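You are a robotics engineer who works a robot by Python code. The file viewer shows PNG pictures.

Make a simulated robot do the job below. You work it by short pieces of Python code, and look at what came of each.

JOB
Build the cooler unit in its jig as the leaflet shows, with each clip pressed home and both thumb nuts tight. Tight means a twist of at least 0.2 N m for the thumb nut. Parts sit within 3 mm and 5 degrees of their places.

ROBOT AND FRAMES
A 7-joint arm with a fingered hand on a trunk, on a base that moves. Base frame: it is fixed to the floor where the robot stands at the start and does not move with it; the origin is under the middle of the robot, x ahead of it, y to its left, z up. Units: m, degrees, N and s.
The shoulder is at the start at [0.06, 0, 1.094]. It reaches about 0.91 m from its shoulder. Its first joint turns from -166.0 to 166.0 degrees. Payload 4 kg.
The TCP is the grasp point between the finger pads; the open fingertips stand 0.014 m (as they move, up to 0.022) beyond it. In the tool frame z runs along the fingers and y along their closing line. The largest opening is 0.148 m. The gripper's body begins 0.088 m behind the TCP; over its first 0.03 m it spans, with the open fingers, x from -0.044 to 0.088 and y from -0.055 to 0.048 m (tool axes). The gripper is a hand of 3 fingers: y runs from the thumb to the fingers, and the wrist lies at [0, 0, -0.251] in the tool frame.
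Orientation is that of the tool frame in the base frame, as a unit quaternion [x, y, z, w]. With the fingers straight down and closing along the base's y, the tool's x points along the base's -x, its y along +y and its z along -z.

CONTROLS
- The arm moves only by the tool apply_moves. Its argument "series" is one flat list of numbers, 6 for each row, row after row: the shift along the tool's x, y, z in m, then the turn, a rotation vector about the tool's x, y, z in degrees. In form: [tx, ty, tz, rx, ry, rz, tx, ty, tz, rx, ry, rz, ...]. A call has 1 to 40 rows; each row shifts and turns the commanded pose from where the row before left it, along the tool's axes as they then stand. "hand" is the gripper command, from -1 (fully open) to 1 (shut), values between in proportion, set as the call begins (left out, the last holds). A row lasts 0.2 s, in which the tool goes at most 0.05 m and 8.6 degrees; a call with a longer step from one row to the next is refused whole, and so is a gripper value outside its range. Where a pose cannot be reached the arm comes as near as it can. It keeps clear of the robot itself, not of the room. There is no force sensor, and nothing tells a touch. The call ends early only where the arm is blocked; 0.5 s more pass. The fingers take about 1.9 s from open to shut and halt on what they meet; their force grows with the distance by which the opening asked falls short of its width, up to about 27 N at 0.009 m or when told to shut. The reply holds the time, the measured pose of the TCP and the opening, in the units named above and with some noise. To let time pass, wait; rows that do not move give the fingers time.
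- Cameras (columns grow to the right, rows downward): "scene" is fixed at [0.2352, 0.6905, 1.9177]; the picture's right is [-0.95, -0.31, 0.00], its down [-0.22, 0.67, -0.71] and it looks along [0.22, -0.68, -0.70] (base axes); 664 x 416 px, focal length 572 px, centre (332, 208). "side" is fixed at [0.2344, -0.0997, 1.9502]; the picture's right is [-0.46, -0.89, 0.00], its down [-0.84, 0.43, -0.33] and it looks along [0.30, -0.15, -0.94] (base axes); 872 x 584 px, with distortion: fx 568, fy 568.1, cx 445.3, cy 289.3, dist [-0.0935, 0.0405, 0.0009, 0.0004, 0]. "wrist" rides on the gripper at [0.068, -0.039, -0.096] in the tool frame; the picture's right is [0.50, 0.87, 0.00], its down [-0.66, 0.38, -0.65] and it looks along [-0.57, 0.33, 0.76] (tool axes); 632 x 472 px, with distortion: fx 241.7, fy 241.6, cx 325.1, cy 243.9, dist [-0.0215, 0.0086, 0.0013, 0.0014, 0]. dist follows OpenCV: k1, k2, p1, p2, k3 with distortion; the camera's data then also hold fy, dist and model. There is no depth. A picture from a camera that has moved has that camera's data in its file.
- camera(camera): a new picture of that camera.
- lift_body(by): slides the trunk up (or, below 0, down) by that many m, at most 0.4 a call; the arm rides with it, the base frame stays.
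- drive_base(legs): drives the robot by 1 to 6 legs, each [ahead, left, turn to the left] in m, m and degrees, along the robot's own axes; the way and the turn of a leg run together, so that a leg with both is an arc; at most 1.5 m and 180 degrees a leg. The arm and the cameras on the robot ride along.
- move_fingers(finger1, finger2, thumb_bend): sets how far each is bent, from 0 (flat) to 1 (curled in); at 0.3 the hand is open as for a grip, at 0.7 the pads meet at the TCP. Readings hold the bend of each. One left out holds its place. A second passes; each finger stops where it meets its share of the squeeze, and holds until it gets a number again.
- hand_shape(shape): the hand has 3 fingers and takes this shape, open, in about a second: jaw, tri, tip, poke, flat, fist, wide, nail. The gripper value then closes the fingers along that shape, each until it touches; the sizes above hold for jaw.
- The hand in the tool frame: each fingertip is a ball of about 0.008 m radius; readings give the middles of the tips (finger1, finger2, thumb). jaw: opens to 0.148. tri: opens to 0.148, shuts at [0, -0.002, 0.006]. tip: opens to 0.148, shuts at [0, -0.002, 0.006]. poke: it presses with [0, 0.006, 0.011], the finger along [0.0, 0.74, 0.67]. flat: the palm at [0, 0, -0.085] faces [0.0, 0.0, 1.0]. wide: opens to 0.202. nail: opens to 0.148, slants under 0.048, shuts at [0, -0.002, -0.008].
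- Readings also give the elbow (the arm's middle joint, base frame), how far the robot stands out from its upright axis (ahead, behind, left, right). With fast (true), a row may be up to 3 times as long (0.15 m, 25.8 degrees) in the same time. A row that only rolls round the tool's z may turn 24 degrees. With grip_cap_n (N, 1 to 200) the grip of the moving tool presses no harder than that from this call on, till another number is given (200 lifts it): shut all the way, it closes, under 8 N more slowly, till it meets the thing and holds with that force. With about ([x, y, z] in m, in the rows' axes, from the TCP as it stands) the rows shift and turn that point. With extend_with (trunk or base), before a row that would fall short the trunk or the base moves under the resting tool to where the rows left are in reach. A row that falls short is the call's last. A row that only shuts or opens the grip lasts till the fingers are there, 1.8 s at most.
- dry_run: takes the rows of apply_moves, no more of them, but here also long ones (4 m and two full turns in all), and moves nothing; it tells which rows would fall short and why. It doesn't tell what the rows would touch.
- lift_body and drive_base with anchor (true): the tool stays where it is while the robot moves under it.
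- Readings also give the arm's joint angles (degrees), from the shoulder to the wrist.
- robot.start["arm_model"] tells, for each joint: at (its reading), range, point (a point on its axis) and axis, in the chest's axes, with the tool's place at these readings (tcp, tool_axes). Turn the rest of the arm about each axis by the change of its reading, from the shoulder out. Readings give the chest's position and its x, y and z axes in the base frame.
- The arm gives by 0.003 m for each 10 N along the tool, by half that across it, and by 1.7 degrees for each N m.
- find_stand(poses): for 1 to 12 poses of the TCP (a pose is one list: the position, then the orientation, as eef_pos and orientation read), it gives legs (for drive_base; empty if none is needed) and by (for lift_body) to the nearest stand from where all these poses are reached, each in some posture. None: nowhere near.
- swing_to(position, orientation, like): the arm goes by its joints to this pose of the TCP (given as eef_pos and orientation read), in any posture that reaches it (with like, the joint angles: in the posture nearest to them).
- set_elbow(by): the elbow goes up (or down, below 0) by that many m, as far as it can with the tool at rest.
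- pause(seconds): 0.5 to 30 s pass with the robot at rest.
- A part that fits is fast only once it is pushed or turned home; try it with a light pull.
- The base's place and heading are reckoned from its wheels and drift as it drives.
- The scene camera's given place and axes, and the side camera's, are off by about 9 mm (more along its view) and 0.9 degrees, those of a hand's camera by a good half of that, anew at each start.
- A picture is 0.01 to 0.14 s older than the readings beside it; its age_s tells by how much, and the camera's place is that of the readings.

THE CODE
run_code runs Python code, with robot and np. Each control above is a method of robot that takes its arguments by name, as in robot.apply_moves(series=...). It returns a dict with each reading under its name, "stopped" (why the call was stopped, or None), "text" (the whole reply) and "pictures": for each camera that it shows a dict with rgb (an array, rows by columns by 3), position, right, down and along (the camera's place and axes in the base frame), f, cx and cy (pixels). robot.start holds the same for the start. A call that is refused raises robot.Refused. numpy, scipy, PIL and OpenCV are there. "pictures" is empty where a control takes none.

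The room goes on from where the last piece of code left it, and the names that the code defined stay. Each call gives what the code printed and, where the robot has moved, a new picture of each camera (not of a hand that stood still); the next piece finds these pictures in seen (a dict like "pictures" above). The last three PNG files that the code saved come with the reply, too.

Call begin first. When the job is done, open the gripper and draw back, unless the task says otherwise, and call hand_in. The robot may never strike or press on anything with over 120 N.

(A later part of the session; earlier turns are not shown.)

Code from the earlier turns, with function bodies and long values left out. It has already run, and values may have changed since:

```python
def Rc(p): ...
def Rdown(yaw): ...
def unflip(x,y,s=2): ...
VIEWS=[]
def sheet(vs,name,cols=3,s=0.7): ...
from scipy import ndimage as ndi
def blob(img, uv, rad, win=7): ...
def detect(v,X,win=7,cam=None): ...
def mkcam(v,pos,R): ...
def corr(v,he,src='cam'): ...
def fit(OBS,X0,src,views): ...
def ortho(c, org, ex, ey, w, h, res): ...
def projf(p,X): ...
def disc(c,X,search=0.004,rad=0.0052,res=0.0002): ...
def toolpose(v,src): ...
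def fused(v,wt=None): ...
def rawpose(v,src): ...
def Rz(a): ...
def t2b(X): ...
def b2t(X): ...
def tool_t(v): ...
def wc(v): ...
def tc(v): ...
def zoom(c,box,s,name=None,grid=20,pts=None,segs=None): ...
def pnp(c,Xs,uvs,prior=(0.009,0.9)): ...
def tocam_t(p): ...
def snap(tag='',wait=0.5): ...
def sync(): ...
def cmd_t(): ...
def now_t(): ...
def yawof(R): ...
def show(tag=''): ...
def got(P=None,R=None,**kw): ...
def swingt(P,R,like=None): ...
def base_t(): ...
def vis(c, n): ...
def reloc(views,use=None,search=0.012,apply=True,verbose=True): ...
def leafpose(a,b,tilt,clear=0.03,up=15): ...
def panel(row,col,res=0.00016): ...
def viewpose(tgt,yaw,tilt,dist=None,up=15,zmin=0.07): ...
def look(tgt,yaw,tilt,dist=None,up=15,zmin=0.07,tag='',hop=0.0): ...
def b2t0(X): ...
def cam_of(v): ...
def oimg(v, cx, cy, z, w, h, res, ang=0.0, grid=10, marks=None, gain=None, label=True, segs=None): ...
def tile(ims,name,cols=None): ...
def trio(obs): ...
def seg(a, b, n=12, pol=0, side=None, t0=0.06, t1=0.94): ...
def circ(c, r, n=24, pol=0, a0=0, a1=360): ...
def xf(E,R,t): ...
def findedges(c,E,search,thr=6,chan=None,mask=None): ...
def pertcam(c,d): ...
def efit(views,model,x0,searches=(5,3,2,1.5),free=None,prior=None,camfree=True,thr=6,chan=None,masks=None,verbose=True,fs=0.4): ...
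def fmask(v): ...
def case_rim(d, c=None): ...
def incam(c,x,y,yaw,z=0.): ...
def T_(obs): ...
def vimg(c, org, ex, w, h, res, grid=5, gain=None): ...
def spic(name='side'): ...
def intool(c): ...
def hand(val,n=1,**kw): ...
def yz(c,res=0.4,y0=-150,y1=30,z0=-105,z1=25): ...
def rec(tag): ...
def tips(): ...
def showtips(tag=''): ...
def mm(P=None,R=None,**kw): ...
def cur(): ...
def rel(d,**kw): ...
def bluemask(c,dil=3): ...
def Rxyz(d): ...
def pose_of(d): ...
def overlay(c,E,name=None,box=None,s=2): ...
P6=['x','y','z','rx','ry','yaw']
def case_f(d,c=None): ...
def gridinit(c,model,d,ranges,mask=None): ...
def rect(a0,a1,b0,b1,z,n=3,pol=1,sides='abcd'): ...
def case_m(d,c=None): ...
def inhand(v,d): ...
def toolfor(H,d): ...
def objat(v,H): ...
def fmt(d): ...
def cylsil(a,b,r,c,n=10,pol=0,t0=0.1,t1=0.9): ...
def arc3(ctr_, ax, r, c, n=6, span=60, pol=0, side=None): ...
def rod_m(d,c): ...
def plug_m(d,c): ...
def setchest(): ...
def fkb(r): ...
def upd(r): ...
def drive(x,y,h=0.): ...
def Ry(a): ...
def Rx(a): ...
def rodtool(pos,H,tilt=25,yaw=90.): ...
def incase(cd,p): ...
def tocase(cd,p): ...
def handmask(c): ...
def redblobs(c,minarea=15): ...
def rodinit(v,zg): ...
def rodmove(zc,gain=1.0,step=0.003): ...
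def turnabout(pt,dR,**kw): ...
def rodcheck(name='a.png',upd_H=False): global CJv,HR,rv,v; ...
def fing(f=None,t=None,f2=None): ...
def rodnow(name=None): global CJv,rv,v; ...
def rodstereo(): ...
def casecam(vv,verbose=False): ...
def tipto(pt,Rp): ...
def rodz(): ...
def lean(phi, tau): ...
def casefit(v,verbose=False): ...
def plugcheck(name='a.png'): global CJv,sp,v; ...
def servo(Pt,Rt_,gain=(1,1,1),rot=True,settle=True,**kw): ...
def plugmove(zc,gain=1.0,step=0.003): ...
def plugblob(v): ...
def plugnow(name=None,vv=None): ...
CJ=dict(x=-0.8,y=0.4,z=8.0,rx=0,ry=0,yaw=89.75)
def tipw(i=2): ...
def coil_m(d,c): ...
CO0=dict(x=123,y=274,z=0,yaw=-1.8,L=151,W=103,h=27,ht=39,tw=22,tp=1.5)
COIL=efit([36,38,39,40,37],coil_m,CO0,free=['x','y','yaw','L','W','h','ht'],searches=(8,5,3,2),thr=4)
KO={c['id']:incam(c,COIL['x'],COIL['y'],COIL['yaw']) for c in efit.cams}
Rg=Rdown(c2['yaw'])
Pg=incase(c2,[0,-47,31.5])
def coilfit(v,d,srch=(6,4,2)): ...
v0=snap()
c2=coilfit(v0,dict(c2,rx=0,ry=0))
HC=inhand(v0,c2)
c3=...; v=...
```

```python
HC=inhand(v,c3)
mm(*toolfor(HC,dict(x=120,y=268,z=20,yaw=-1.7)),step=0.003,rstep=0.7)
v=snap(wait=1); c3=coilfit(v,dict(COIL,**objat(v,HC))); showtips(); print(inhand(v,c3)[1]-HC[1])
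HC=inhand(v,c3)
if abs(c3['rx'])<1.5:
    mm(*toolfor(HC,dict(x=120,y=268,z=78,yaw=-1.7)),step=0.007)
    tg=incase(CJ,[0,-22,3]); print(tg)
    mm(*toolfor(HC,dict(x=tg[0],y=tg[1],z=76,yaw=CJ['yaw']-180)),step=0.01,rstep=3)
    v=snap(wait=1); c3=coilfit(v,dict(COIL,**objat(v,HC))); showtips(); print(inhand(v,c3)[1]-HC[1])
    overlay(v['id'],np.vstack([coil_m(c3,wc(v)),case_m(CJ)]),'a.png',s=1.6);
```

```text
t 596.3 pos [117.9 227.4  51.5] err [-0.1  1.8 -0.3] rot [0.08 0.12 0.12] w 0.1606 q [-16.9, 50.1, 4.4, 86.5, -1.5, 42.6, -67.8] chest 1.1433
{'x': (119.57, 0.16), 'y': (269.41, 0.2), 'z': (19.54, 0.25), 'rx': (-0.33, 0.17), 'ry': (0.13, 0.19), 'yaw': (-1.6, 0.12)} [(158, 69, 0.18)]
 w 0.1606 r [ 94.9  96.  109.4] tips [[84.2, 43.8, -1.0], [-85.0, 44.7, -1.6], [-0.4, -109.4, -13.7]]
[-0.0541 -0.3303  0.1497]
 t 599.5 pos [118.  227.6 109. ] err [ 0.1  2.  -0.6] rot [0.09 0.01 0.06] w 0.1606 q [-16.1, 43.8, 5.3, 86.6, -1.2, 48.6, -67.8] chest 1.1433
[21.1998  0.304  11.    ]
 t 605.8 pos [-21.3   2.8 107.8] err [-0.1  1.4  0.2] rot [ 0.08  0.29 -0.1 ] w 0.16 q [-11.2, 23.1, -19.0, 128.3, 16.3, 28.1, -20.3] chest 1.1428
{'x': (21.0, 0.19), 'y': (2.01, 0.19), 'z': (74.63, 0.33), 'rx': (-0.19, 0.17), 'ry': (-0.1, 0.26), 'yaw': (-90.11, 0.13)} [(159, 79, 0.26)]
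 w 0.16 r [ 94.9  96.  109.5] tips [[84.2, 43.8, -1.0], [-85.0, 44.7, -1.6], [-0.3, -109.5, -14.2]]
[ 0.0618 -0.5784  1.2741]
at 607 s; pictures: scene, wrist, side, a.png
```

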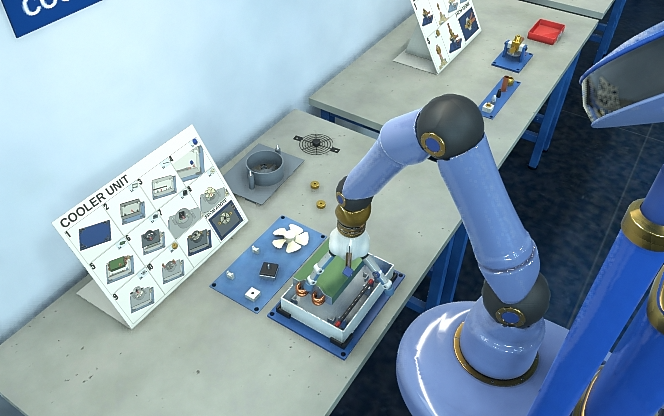

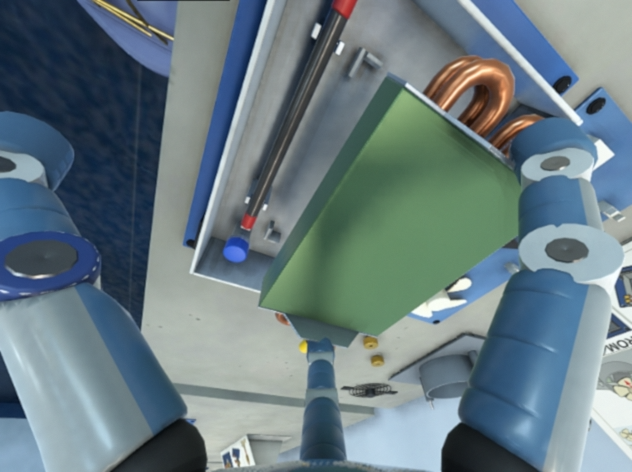

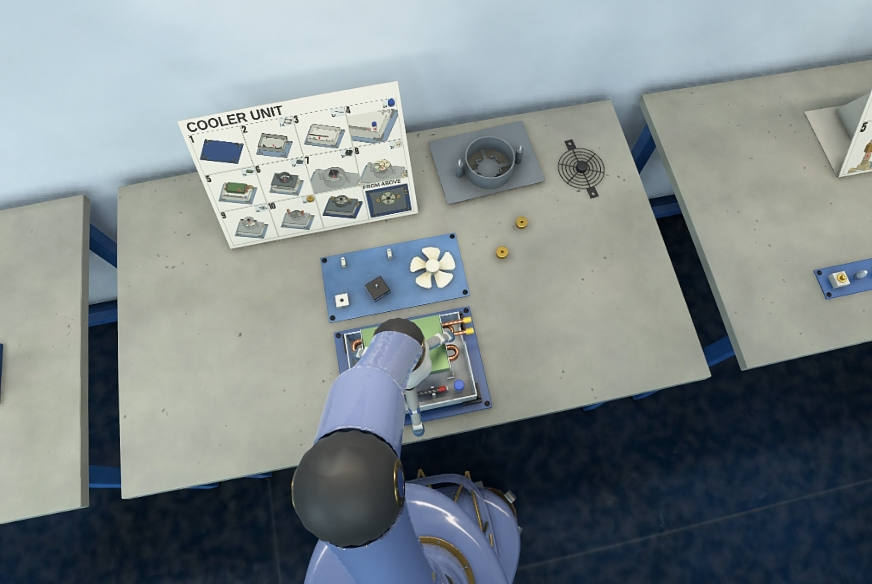

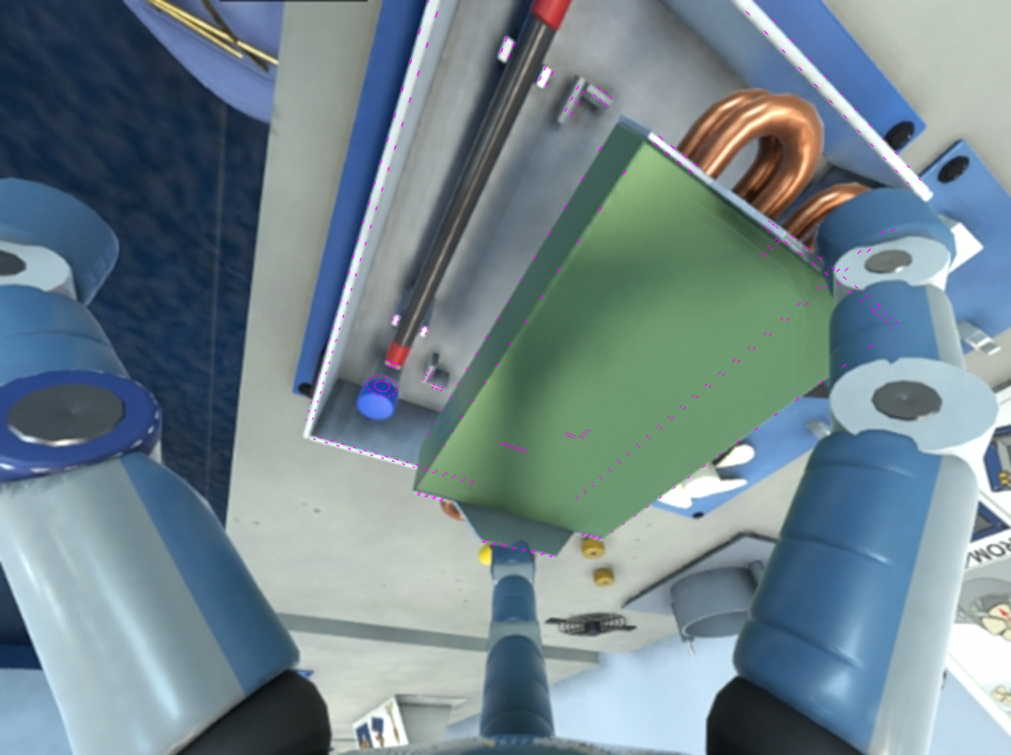

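```python
def allmask(c):
    im=c['rgb'].astype(int); m=((im[...,2]-im[...,0]>40)|(im[...,0]-im[...,1]>35)|(im[...,1]-im[...,0]>22)&(im[...,1]-im[...,2]>12))
    return ndi.binary_dilation(ndi.binary_opening(m,iterations=1),iterations=3)
def coilcheck(name='a.png'):
    global v,CJv,c3,HC,rel_
    v=snap(); c3=efit([v['id']],coil_m,dict(COIL,**objat(v,HC)),free=P6,searches=(6,4,2),thr=4,masks=[bluemask(v)],verbose=False)
    CJv=efit([v['id']],case_m,dict(CJ),searches=(4,3,2),masks=[allmask(v)],prior=dict(z=0.5,rx=0.15,ry=0.15),verbose=False)
    H2=inhand(v,c3); print('  coil in case',np.round(tocase(CJv,pose_of(c3)[1]),1),'dyaw %.2f rx %.2f ry %.2f'%(c3['yaw']+180-CJv['yaw'],c3['rx'],c3['ry']),'slip',np.round(H2[1]-HC[1],1),'case',fmt(CJv)); HC=H2
    overlay(v['id'],np.vstack([coil_m(c3,wc(v)),case_m(CJv)]),name,s=1.6)
def coilmove(zc,gain=1.0,step=0.004):
    t=incase(CJv,[0,-21.9,zc]); Pt,Rt_=toolfor(HC,dict(x=t[0],y=t[1],z=t[2],yaw=CJv['yaw']-180,rx=c3['rx'],ry=c3['ry']))
    servo(Pt,Rt_,gain=(gain,gain,1),settle=False,step=step)
HC=inhand(v,c3)
coilcheck(); coilmove(40,step=0.006); coilcheck(); coilmove(22,0.8); coilcheck()
```

```text
coil in case [  1.9 -22.   66.6] dyaw -0.16 rx -0.19 ry -0.09 slip [-0.  0. -0.] case {'x': -1.22, 'y': -0.03, 'z': 7.71, 'rx': 0.09, 'ry': 0.04, 'yaw': 90.04}
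 t 608.7 pos [-21.5   1.7  80.5] err [ 0.1  2.3 -0.5] rot [-0.11 -0.06 -0.09] w 0.16 q [-8.5, 27.0, -16.0, 129.0, 19.0, 23.1, -23.0] chest 1.1428
  coil in case [  0.5 -21.9  40.7] dyaw -0.08 rx -0.19 ry 0.24 slip [ 0.2 -0.1 -0.4] case {'x': -1.45, 'y': 0.27, 'z': 7.86, 'rx': 0.05, 'ry': 0.05, 'yaw': 90.09}
 t 610.7 pos [-22.3   0.5  61.2] err [-0.3  1.5 -0.9] rot [-0.13 -0.23 -0.17] w 0.16 q [-6.2, 29.9, -13.6, 129.2, 20.7, 19.7, -24.8] chest 1.1428
  coil in case [ -0.2 -20.8  20.7] dyaw -0.16 rx -0.30 ry 0.05 slip [-0.1 -0.1  0.1] case {'x': -1.35, 'y': -0.31, 'z': 8.12, 'rx': 0.0, 'ry': -0.0, 'yaw': 90.12}
at 611 s; pictures: scene, wrist, side, a.png
```

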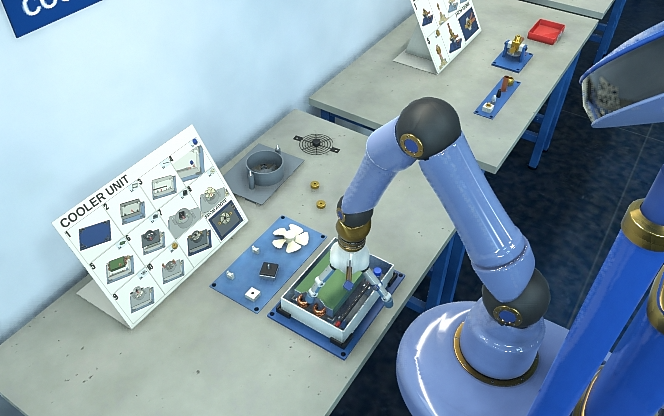

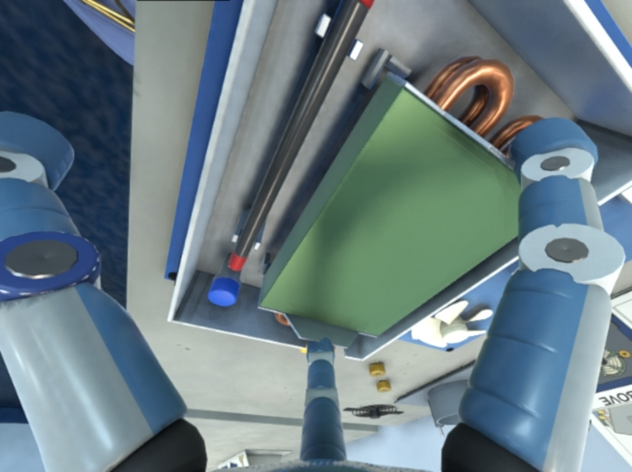

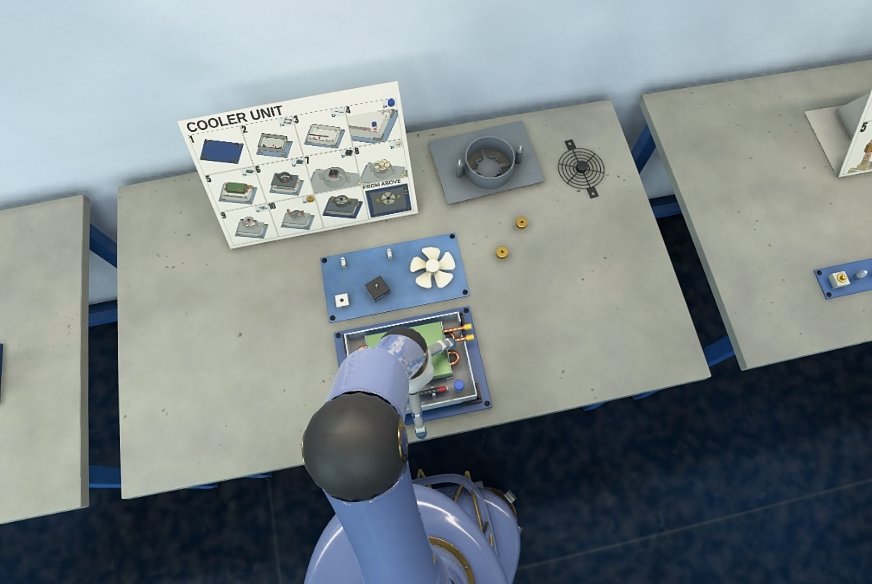

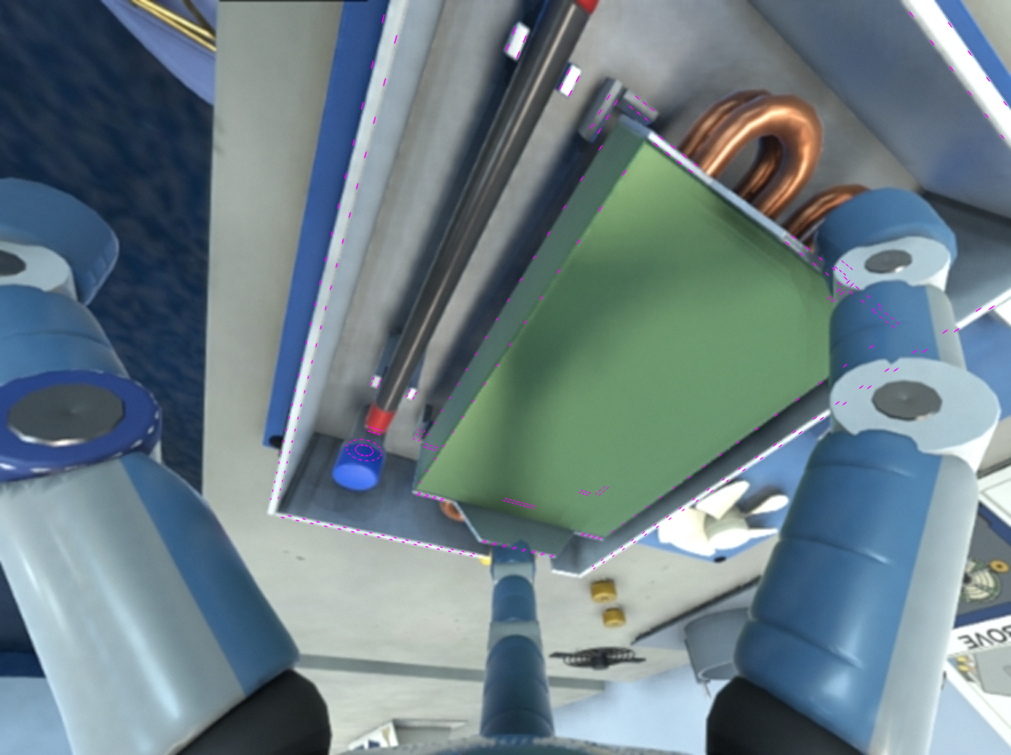

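```python
coilmove(19,0.8,step=0.002); coilcheck()
for zc in (13,7,2):
    coilmove(zc,0.4,step=0.002); coilcheck()
    if tocase(CJv,pose_of(c3)[1])[2]>zc+2.5: break
```

```text
t 611.7 pos [-20.7   0.5  59.5] err [ 0.5  1.5 -1. ] rot [-0.09  0.02  0.24] w 0.16 q [-6.0, 30.3, -13.4, 128.7, 20.5, 20.0, -25.2] chest 1.1428
  coil in case [ -0.  -22.2  19. ] dyaw 0.29 rx -0.39 ry -0.01 slip [-0.   0.1  0.1] case {'x': -1.18, 'y': 0.03, 'z': 7.82, 'rx': 0.0, 'ry': -0.0, 'yaw': 90.19}
 t 613.2 pos [-20.6   0.3  54.4] err [ 0.9  1.1 -0.1] rot [-0.1   0.08 -0.05] w 0.16 q [-5.6, 31.2, -13.0, 128.5, 21.0, 19.3, -25.1] chest 1.1428
  coil in case [ -0.8 -21.9  13.5] dyaw -0.18 rx -0.50 ry 0.05 slip [0.  0.1 0.1] case {'x': -1.46, 'y': 0.4, 'z': 7.8, 'rx': 0.02, 'ry': 0.02, 'yaw': 90.09}
 t 614.9 pos [-20.8   0.5  47.9] err [0.7 1.  0. ] rot [-0.13  0.11 -0.02] w 0.1599 q [-5.0, 32.2, -12.2, 128.5, 21.4, 18.3, -25.6] chest 1.1428
  coil in case [ -0.7 -22.3   6.7] dyaw -0.15 rx 0.08 ry 0.01 slip [0.1 0.3 0.4] case {'x': -1.16, 'y': 0.38, 'z': 7.97, 'rx': -0.01, 'ry': 0.0, 'yaw': 90.23}
 t 616.3 pos [-20.3   1.5  44.6] err [1.5 1.7 1.5] rot [ 0.03 -0.1  -0.33] w 0.1599 q [-4.3, 32.7, -11.4, 128.6, 21.9, 17.4, -25.9] chest 1.1428
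  coil in case [  0.6 -22.1   3.5] dyaw -0.16 rx -0.11 ry 0.28 slip [ 0.  -0.1 -0.3] case {'x': -1.05, 'y': 0.2, 'z': 8.08, 'rx': 0.01, 'ry': 0.04, 'yaw': 90.17}
at 617 s; pictures: scene, wrist, side, a.png
```

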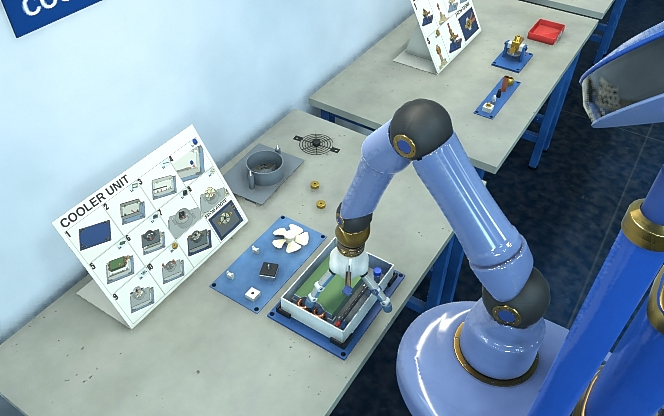

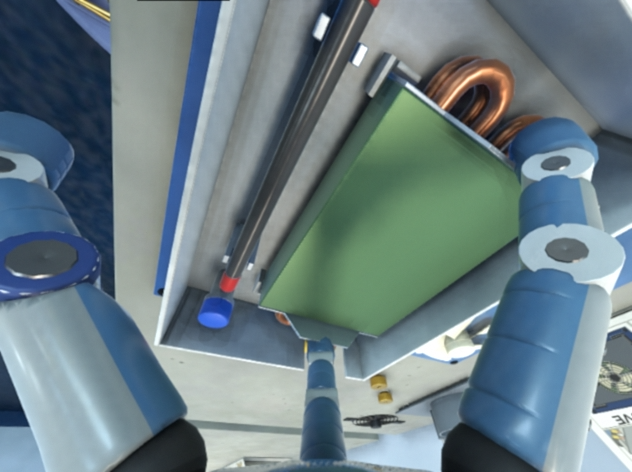

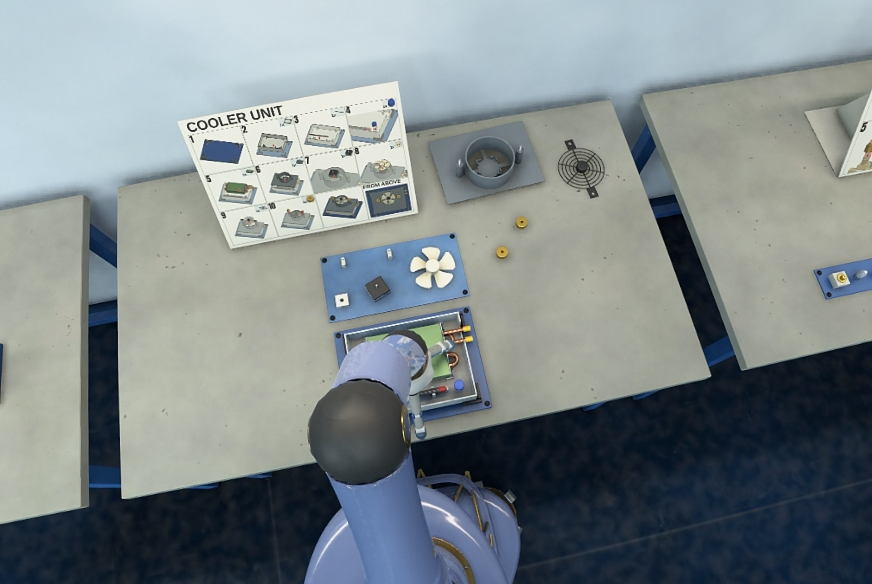

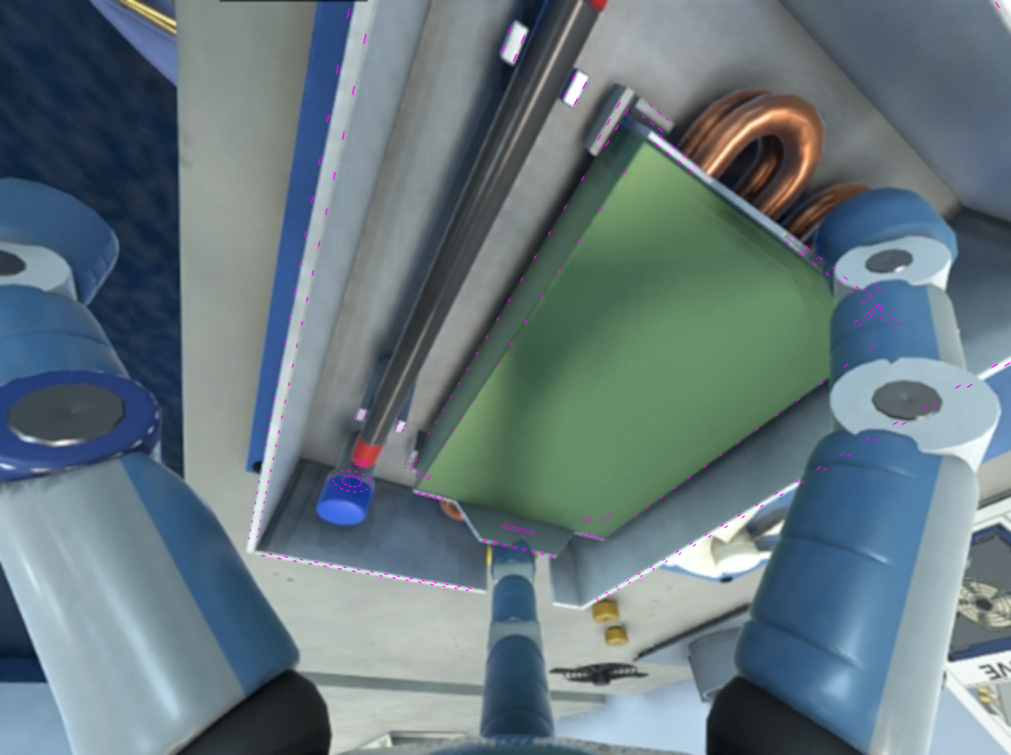

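```python
rel([0,0,-3],step=0.0015); coilcheck(); showtips()
rel([0,0,-2],step=0.0015); coilcheck(); showtips()
rel([0,0,6.5],step=0.002); coilcheck()
rel([0,0,3],step=0.001); coilcheck(); showtips()
rel([0,0,-3.5],step=0.001); coilcheck()
```

```text
t 617.4 pos [-20.8   0.9  43.4] err [0.9 1.2 3.2] rot [ 0.02 -0.44 -0.32] w 0.1605 q [-3.8, 32.7, -11.0, 128.9, 22.1, 16.7, -26.3] chest 1.1428
  coil in case [  0.6 -22.1   3.5] dyaw -0.14 rx -0.07 ry 0.31 slip [ 0.3 -0.  -0.6] case {'x': -1.26, 'y': 0.35, 'z': 7.67, 'rx': 0.01, 'ry': -0.01, 'yaw': 90.18}
 w 0.1605 r [ 94.9  94.9 109.5] tips [[84.2, 43.8, -1.0], [-83.7, 44.8, -2.7], [-0.3, -109.5, -14.2]]
 t 618.5 pos [-21.3   0.6  42.3] err [0.4 0.8 4.2] rot [-0.04 -0.81 -0.42] w 0.1608 q [-3.4, 32.8, -10.6, 129.2, 22.3, 15.9, -26.5] chest 1.1429
  coil in case [  0.5 -22.1   3.4] dyaw -0.18 rx -0.10 ry 0.23 slip [ 0.4  0.1 -0.6] case {'x': -1.49, 'y': 0.38, 'z': 7.51, 'rx': 0.05, 'ry': 0.03, 'yaw': 90.14}
 w 0.1608 r [ 94.9  94.9 109.5] tips [[84.2, 43.8, -1.0], [-83.7, 44.8, -2.7], [-0.3, -109.5, -14.2]]
 t 620.1 pos [-20.7   0.7  44.9] err [1.  1.  0.3] rot [ 0.02 -0.   -0.19] w 0.1601 q [-4.3, 32.7, -11.5, 128.5, 21.7, 17.6, -25.9] chest 1.1427
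  coil in case [ -0.1 -22.4   3.6] dyaw -0.11 rx -0.14 ry 0.28 slip [-0.3  0.1  1.5] case {'x': -1.66, 'y': 0.1, 'z': 7.98, 'rx': 0.0, 'ry': 0.01, 'yaw': 90.11}
 t 621.5 pos [-20.6   0.9  47.5] err [ 1.1  1.1 -0.1] rot [-0.06  0.16 -0.35] w 0.16 q [-4.9, 32.3, -12.1, 128.5, 21.4, 18.2, -25.4] chest 1.1428
  coil in case [ -0.2 -22.    5.9] dyaw -0.19 rx -0.38 ry 0.04 slip [-0.2 -0.3  0.2] case {'x': -1.01, 'y': 0.45, 'z': 8.24, 'rx': -0.0, 'ry': 0.01, 'yaw': 90.09}
 w 0.16 r [ 94.9  94.9 109.5] tips [[84.2, 43.8, -1.0], [-83.6, 44.9, -0.9], [-0.3, -109.5, -14.2]]
 t 623.0 pos [-20.4   1.7  44.4] err [1.4 2.  0.3] rot [ 0.04 -0.07 -0.29] w 0.1601 q [-4.4, 32.7, -11.4, 128.6, 21.8, 17.4, -25.7] chest 1.1429
  coil in case [  0.9 -22.2   3.6] dyaw -0.15 rx -0.10 ry 0.27 slip [-0.   0.1 -0.4] case {'x': -1.08, 'y': 0.25, 'z': 7.86, 'rx': -0.01, 'ry': -0.01, 'yaw': 90.16}
at 624 s; pictures: scene, wrist, side, a.png
```

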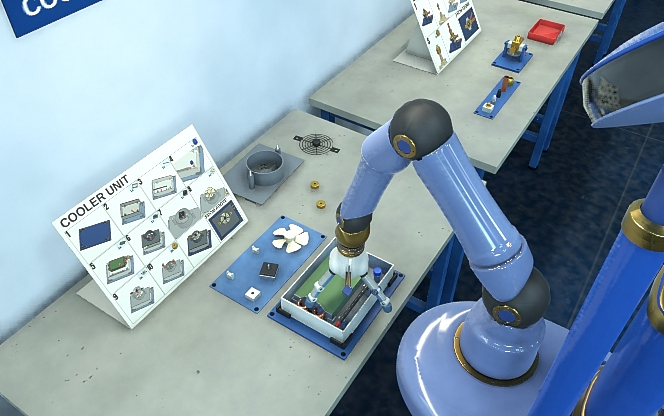

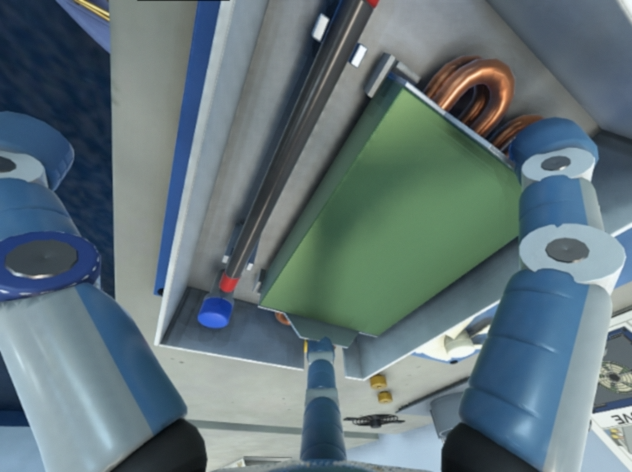

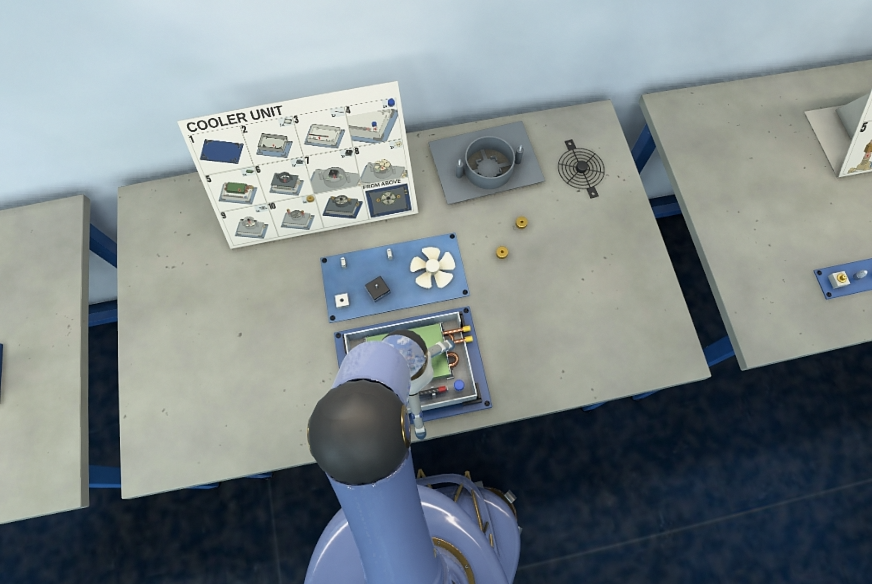

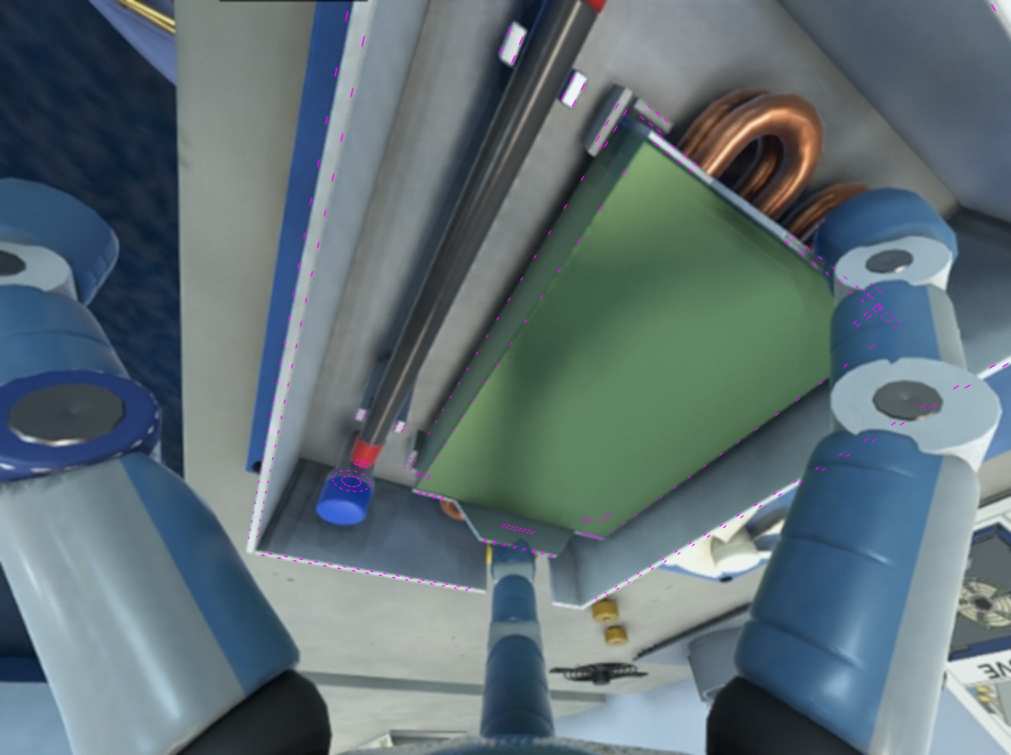

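```python
rel([0,0,-6],step=0.0015); rel([0,0,-5],step=0.0015); coilcheck(); showtips()
rel([0,0,11],step=0.002); coilcheck()
rel([0,0,3.5],step=0.001); coilcheck(); showtips()
rel([0,0,-4],step=0.001); coilcheck()
```

```text
t 624.8 pos [-19.8   0.9  42.5] err [2.  1.2 4.3] rot [-0.09 -1.07 -0.29] w 0.1608 q [-3.4, 32.8, -10.4, 129.2, 22.2, 15.6, -26.4] chest 1.143
 t 625.7 pos [-20.    1.8  40. ] err [1.7 2.  6.9] rot [-0.15 -1.35 -0.32] w 0.1612 q [-3.0, 33.1, -9.8, 129.5, 22.5, 14.6, -26.6] chest 1.143
  coil in case [  0.6 -22.4   3.3] dyaw -0.25 rx -0.00 ry 0.18 slip [-0.  -0.2 -3.5] case {'x': -0.44, 'y': 0.36, 'z': 8.17, 'rx': 0.01, 'ry': 0.03, 'yaw': 90.19}
 w 0.1612 r [ 94.5  97.1 109.5] tips [[83.2, 44.8, -1.8], [-85.3, 46.4, -1.7], [0.7, -109.5, -14.4]]
 t 627.7 pos [-21.2   2.4  43.9] err [ 0.5  2.6 -0.2] rot [-0.06 -0.08  0.15] w 0.1603 q [-4.2, 32.7, -11.1, 128.8, 21.5, 17.1, -25.9] chest 1.1429
  coil in case [  1.  -21.5   4.1] dyaw 0.20 rx -0.51 ry 0.37 slip [-0.1 -0.2  2.4] case {'x': -1.08, 'y': 0.06, 'z': 8.17, 'rx': 0.01, 'ry': 0.07, 'yaw': 90.09}
 t 629.3 pos [-21.4   2.   46.7] err [ 0.3  2.2 -0.9] rot [ 0.   -0.09  0.05] w 0.1601 q [-6.3, 32.5, -13.5, 128.8, 24.7, 18.0, -28.7] chest 1.1436
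  coil in case [  0.8 -20.9   7.3] dyaw 0.10 rx -0.87 ry 0.38 slip [-0.2 -0.5  0. ] case {'x': -1.68, 'y': 0.47, 'z': 7.73, 'rx': 0.08, 'ry': 0.05, 'yaw': 90.18}
 w 0.1601 r [ 94.9  96.3 109.5] tips [[84.0, 44.1, -0.5], [-85.1, 45.0, -1.6], [-0.4, -109.5, -14.2]]
 t 630.9 pos [-21.7   2.6  42.7] err [ 0.1  2.8 -0.9] rot [-0.06 -0.1   0.16] w 0.1601 q [-5.8, 33.1, -12.9, 128.8, 24.9, 17.3, -29.0] chest 1.1436
  coil in case [  1.1 -21.2   3.6] dyaw 0.19 rx -0.13 ry 0.33 slip [0.1 0.6 0.1] case {'x': -1.35, 'y': 0.57, 'z': 7.52, 'rx': 0.02, 'ry': 0.02, 'yaw': 90.24}
at 631 s; pictures: scene, wrist, side, a.png
```

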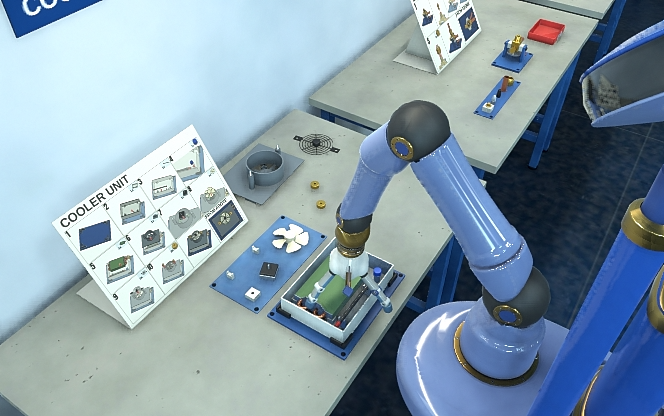

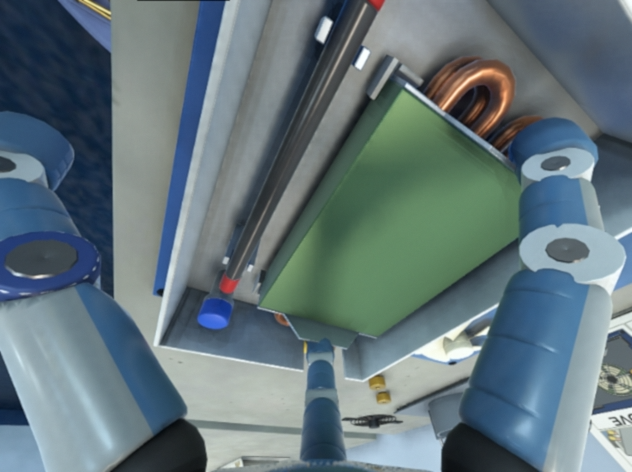

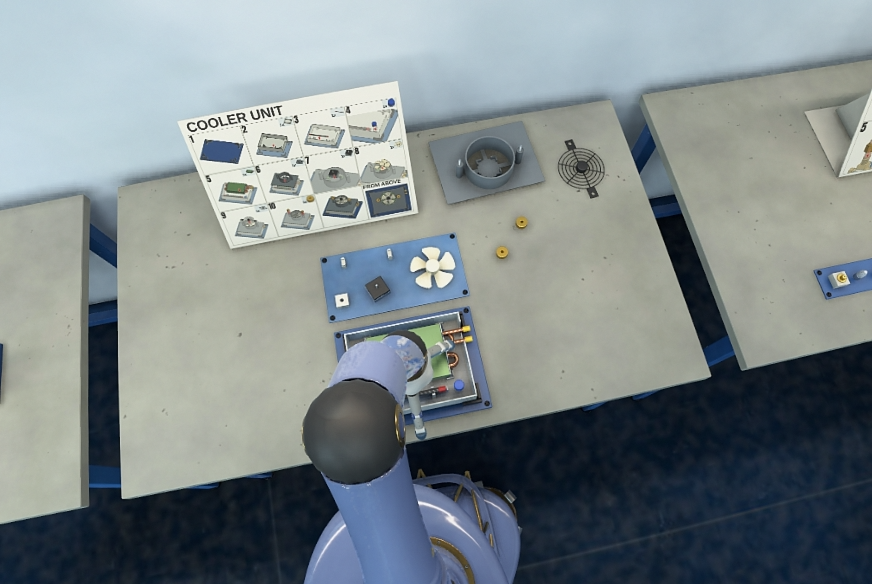

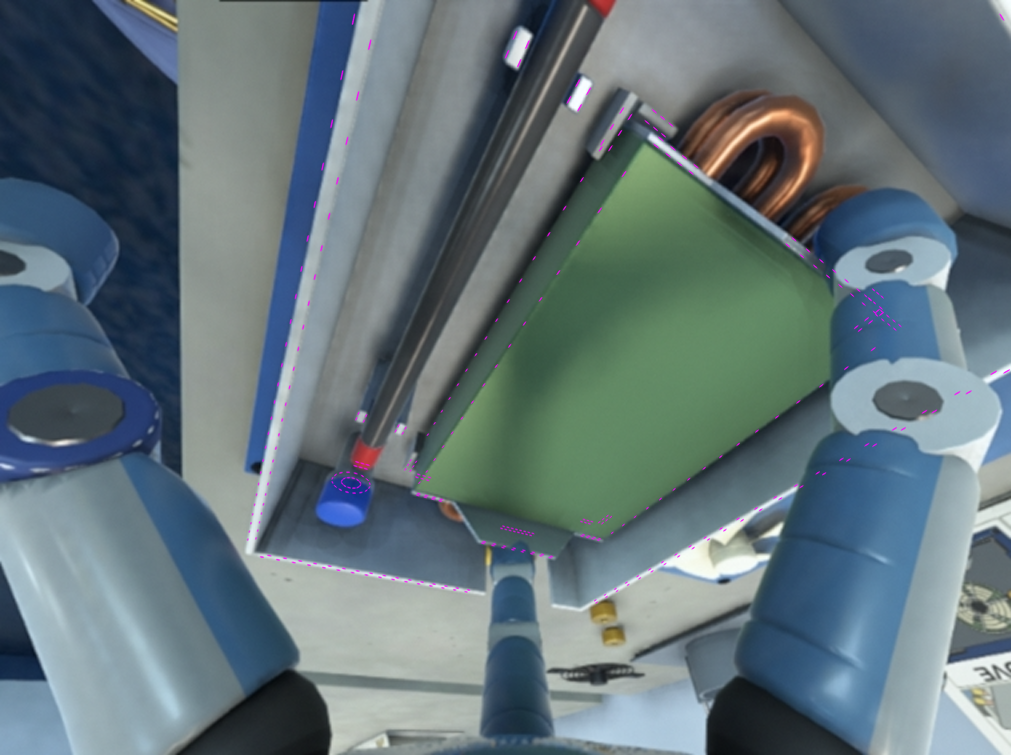

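```python
rel([0.8,-1.0,-0.3],step=0.001); coilcheck()
fing(0.11); rel([0,0,30],step=0.005); rel([0,0,50],step=0.012)
CJ=dict(x=-1.2,y=0.3,z=7.9,rx=0,ry=0,yaw=90.15)
mm([0,-40,150],Rdown(-160))
upd(robot.hand_shape(shape='poke'))
Rp=Rdown(-225)@Rx(8); pt=incase(CJ,[-85.8,55.8,41.5])+[-1,-1,0]
mm(*tipto(pt+[0,0,60],Rp)); mm(*tipto(pt+[0,0,25],Rp),step=0.01); servo(*tipto(pt+[0,0,13],Rp),step=0.003)
def plugedge(tag):
    vv=snap(); cj=efit([vv['id']],case_m,dict(CJ),searches=(5,3,2),masks=[allmask(vv)],prior=dict(z=0.5,rx=0.15,ry=0.15),verbose=False); R,t=pose_of(cj); c=wc(vv); k=mkcam(c,R.T@(c['position']-t/1e3),R.T@Rc(c))
    print(tag,'tip',tipw(),'case',round(cj['x'],1),round(cj['y'],1))
    return oimg(k,-85.8,55.8,32,40,40,0.12,grid=5)
ims=[plugedge('free')]
rel([0,0,-5],step=0.002); ims.append(plugedge('touch'))
rel([-3,3,0],step=0.001); ims.append(plugedge('drag1'))
rel([6,-6,0],step=0.001); ims.append(plugedge('drag2'))
rel([-3,3,0],step=0.001); rel([0,0,10],step=0.003); rel([10,10,60],step=0.012)
tile(ims,'a.png')
```

```text
t 632.1 pos [-19.7   0.4  43. ] err [ 1.3  1.6 -0.3] rot [-0.1  -0.25  0.15] w 0.1601 q [-5.5, 33.2, -12.9, 128.5, 24.9, 17.3, -29.2] chest 1.1436
  coil in case [ -0.6 -22.5   3.5] dyaw 0.21 rx -0.19 ry 0.34 slip [ 0.  -0.1 -0.1] case {'x': -1.43, 'y': 0.63, 'z': 7.49, 'rx': 0.06, 'ry': 0.0, 'yaw': 90.12}
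 w 0.169 r [103.2 103.1 109.5] tips [[89.6, 51.2, -7.5], [-89.6, 51.0, -5.9], [-0.4, -109.5, -14.2]]
 t 635.3 pos [-20.8   1.2  72.1] err [ 0.2  2.4 -1.2] rot [ 0.02 -0.26  0.13] w 0.1696 q [-8.6, 28.5, -16.4, 129.0, 22.2, 21.8, -26.6] chest 1.1436
 t 636.7 pos [-20.4   1.3 122.8] err [ 0.5  2.5 -0.6] rot [ 0.01 -0.32  0.18] w 0.1696 q [-13.5, 21.0, -21.8, 128.2, 16.2, 30.0, -21.1] chest 1.1436
 t 639.5 pos [  1.4 -38.  149.1] err [ 1.4  2.  -0.9] rot [-0.04 -0.18 -0.02] w 0.1696 q [-22.5, 26.1, -39.7, 118.8, 24.4, 43.0, 36.9] chest 1.1436
 t 643.8 pos [-58.7 -86.3 114.9] err [-0.5  0.8 -0.7] rot [ 0.06 -0.1  -0.1 ] w 0.0 q [-15.2, 27.0, -47.2, 131.3, 48.5, 37.7, 65.0] chest 1.1426
 t 644.9 pos [-59.2 -85.7  79.5] err [-1.   1.3 -1.2] rot [ 0.02 -0.01  0.06] w 0.0 q [-9.6, 31.8, -40.6, 131.9, 56.7, 33.8, 57.3] chest 1.1426
 t 646.6 pos [-58.7 -85.7  68.1] err [-1.4  2.3 -1.1] rot [-0.01 -0.05  0.05] w 0.0 q [-7.9, 33.4, -38.5, 131.8, 59.3, 32.6, 55.0] chest 1.1426
free tip [-58.  -84.7  62.5] case -1.3 -0.1
 t 648.1 pos [-57.  -86.5  65.2] err [0.3 1.5 1. ] rot [ 0.03 -0.19  0.01] w 0.0 q [-7.3, 33.9, -37.9, 131.5, 60.1, 32.4, 54.3] chest 1.1426
touch tip [-57.  -86.1  58.6] case -1.9 0.1
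 t 650.1 pos [-60.5 -84.8  65.1] err [-0.2  0.2  0.8] rot [-0.04 -0.2   0.  ] w 0.0 q [-8.5, 34.0, -39.1, 132.3, 61.4, 32.6, 53.1] chest 1.1427
drag1 tip [-59.6 -85.1  59.3] case -1.8 -0.5
 t 652.7 pos [-56.  -87.4  64.9] err [-1.7  3.6  0.6] rot [0.1  0.01 0.07] w 0.0 q [-8.3, 34.8, -39.3, 131.0, 60.7, 33.6, 53.8] chest 1.1427
drag2 tip [-55.1 -87.2  58.9] case -1.8 0.8
 t 654.7 pos [-57.2 -86.3  64.8] err [0.1 1.7 0.5] rot [-0.05 -0.11  0.01] w 0.0 q [-8.5, 34.5, -39.2, 131.5, 61.0, 33.1, 53.7] chest 1.1427
 t 655.8 pos [-57.8 -86.4  74.6] err [-0.5  1.6  0.3] rot [ 0.03 -0.18 -0.04] w 0.0 q [-9.7, 33.0, -40.8, 131.7, 58.8, 33.9, 55.6] chest 1.1427
 t 657.4 pos [-48.3 -75.9 133.6] err [-1.   2.1 -0.7] rot [ 0.   -0.12 -0.02] w 0.0 q [-20.5, 25.3, -50.7, 129.7, 44.7, 40.2, 71.0] chest 1.1426
at 657 s; pictures: scene, wrist, side, a.png
```

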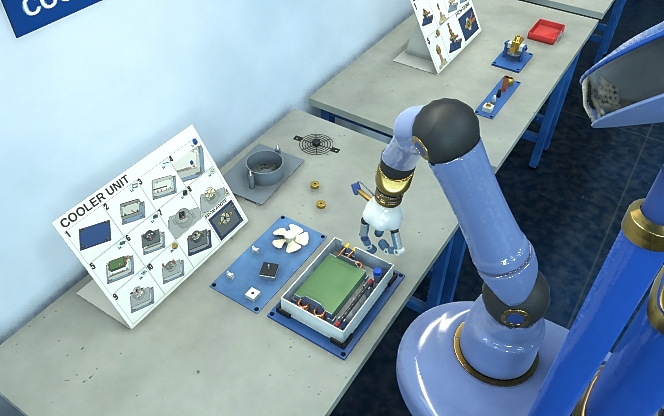

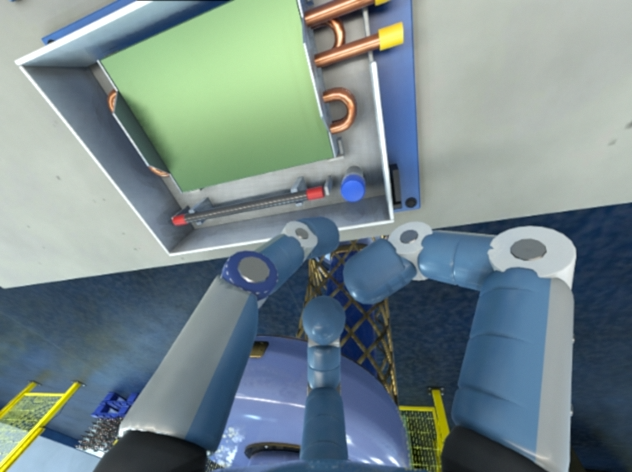

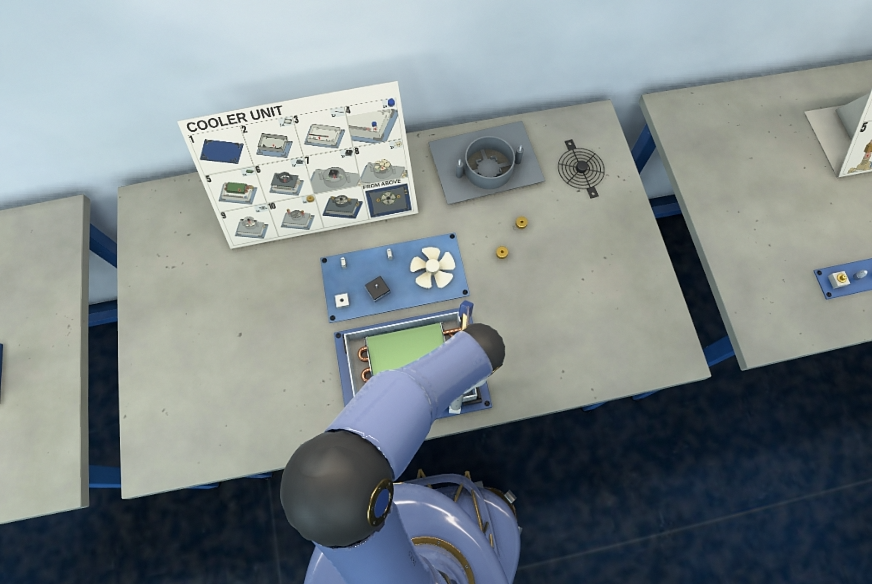

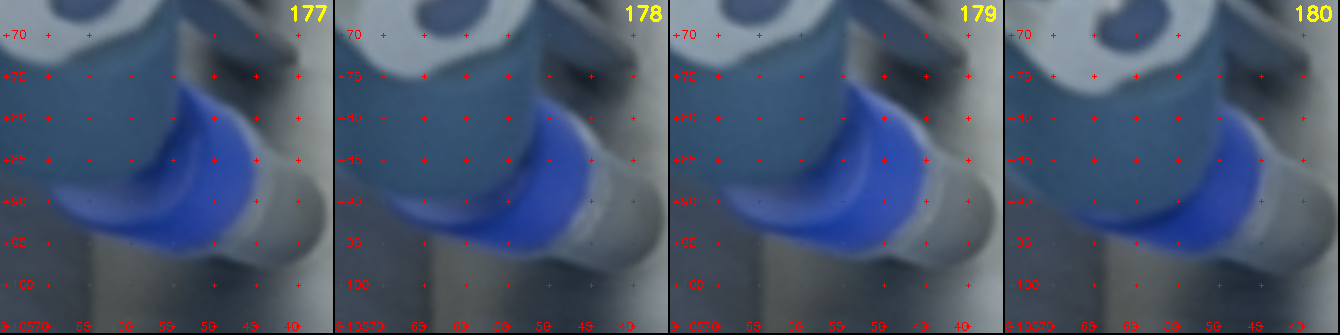

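```python
import inspect
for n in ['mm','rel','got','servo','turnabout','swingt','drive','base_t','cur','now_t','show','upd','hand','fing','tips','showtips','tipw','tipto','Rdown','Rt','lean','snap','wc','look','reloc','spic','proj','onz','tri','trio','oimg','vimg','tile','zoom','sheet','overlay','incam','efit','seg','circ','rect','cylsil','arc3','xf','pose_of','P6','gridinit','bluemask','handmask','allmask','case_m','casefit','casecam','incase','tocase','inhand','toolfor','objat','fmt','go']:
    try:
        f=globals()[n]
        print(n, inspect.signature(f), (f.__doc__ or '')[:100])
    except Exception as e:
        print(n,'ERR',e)
show()
print(base_t())
print(CJ)
print(len(VIEWS))
```

```text
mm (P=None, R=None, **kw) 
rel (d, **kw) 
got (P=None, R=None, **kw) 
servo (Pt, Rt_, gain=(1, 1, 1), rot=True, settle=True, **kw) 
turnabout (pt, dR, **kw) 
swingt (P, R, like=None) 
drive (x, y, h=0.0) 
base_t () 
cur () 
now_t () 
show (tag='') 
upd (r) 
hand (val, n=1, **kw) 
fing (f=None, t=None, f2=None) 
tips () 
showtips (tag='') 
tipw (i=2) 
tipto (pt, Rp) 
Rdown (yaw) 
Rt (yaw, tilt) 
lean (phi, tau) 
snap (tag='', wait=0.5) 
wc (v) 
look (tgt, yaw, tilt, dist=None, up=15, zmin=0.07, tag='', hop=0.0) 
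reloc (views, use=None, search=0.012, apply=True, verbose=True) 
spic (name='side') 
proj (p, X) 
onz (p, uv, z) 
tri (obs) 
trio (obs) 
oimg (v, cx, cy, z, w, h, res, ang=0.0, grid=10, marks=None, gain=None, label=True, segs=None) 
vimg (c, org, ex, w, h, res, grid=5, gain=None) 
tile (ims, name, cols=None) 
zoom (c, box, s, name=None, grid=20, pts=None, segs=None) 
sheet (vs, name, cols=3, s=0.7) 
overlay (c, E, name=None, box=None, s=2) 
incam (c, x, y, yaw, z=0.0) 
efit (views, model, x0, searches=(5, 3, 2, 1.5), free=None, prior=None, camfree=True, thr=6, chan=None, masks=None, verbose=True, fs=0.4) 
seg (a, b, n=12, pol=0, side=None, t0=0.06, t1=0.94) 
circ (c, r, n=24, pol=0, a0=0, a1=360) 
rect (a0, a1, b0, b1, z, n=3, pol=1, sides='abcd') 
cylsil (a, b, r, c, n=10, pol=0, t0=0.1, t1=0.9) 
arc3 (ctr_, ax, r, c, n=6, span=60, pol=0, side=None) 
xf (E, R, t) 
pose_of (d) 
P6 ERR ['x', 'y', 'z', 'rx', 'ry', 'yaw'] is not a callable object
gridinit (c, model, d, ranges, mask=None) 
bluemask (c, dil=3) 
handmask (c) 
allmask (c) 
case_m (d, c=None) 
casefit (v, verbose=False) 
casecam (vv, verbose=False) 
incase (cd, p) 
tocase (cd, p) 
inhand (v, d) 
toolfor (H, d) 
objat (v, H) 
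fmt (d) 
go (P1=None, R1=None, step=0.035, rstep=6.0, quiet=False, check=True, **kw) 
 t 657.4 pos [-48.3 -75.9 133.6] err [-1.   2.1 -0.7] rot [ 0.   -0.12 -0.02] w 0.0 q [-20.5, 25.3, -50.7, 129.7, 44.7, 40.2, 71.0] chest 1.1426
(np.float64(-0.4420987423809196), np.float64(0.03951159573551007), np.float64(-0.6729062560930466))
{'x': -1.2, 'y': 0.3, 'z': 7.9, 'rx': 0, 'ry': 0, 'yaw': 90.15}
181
at 657 s; pictures: none, as the robot has not moved
```

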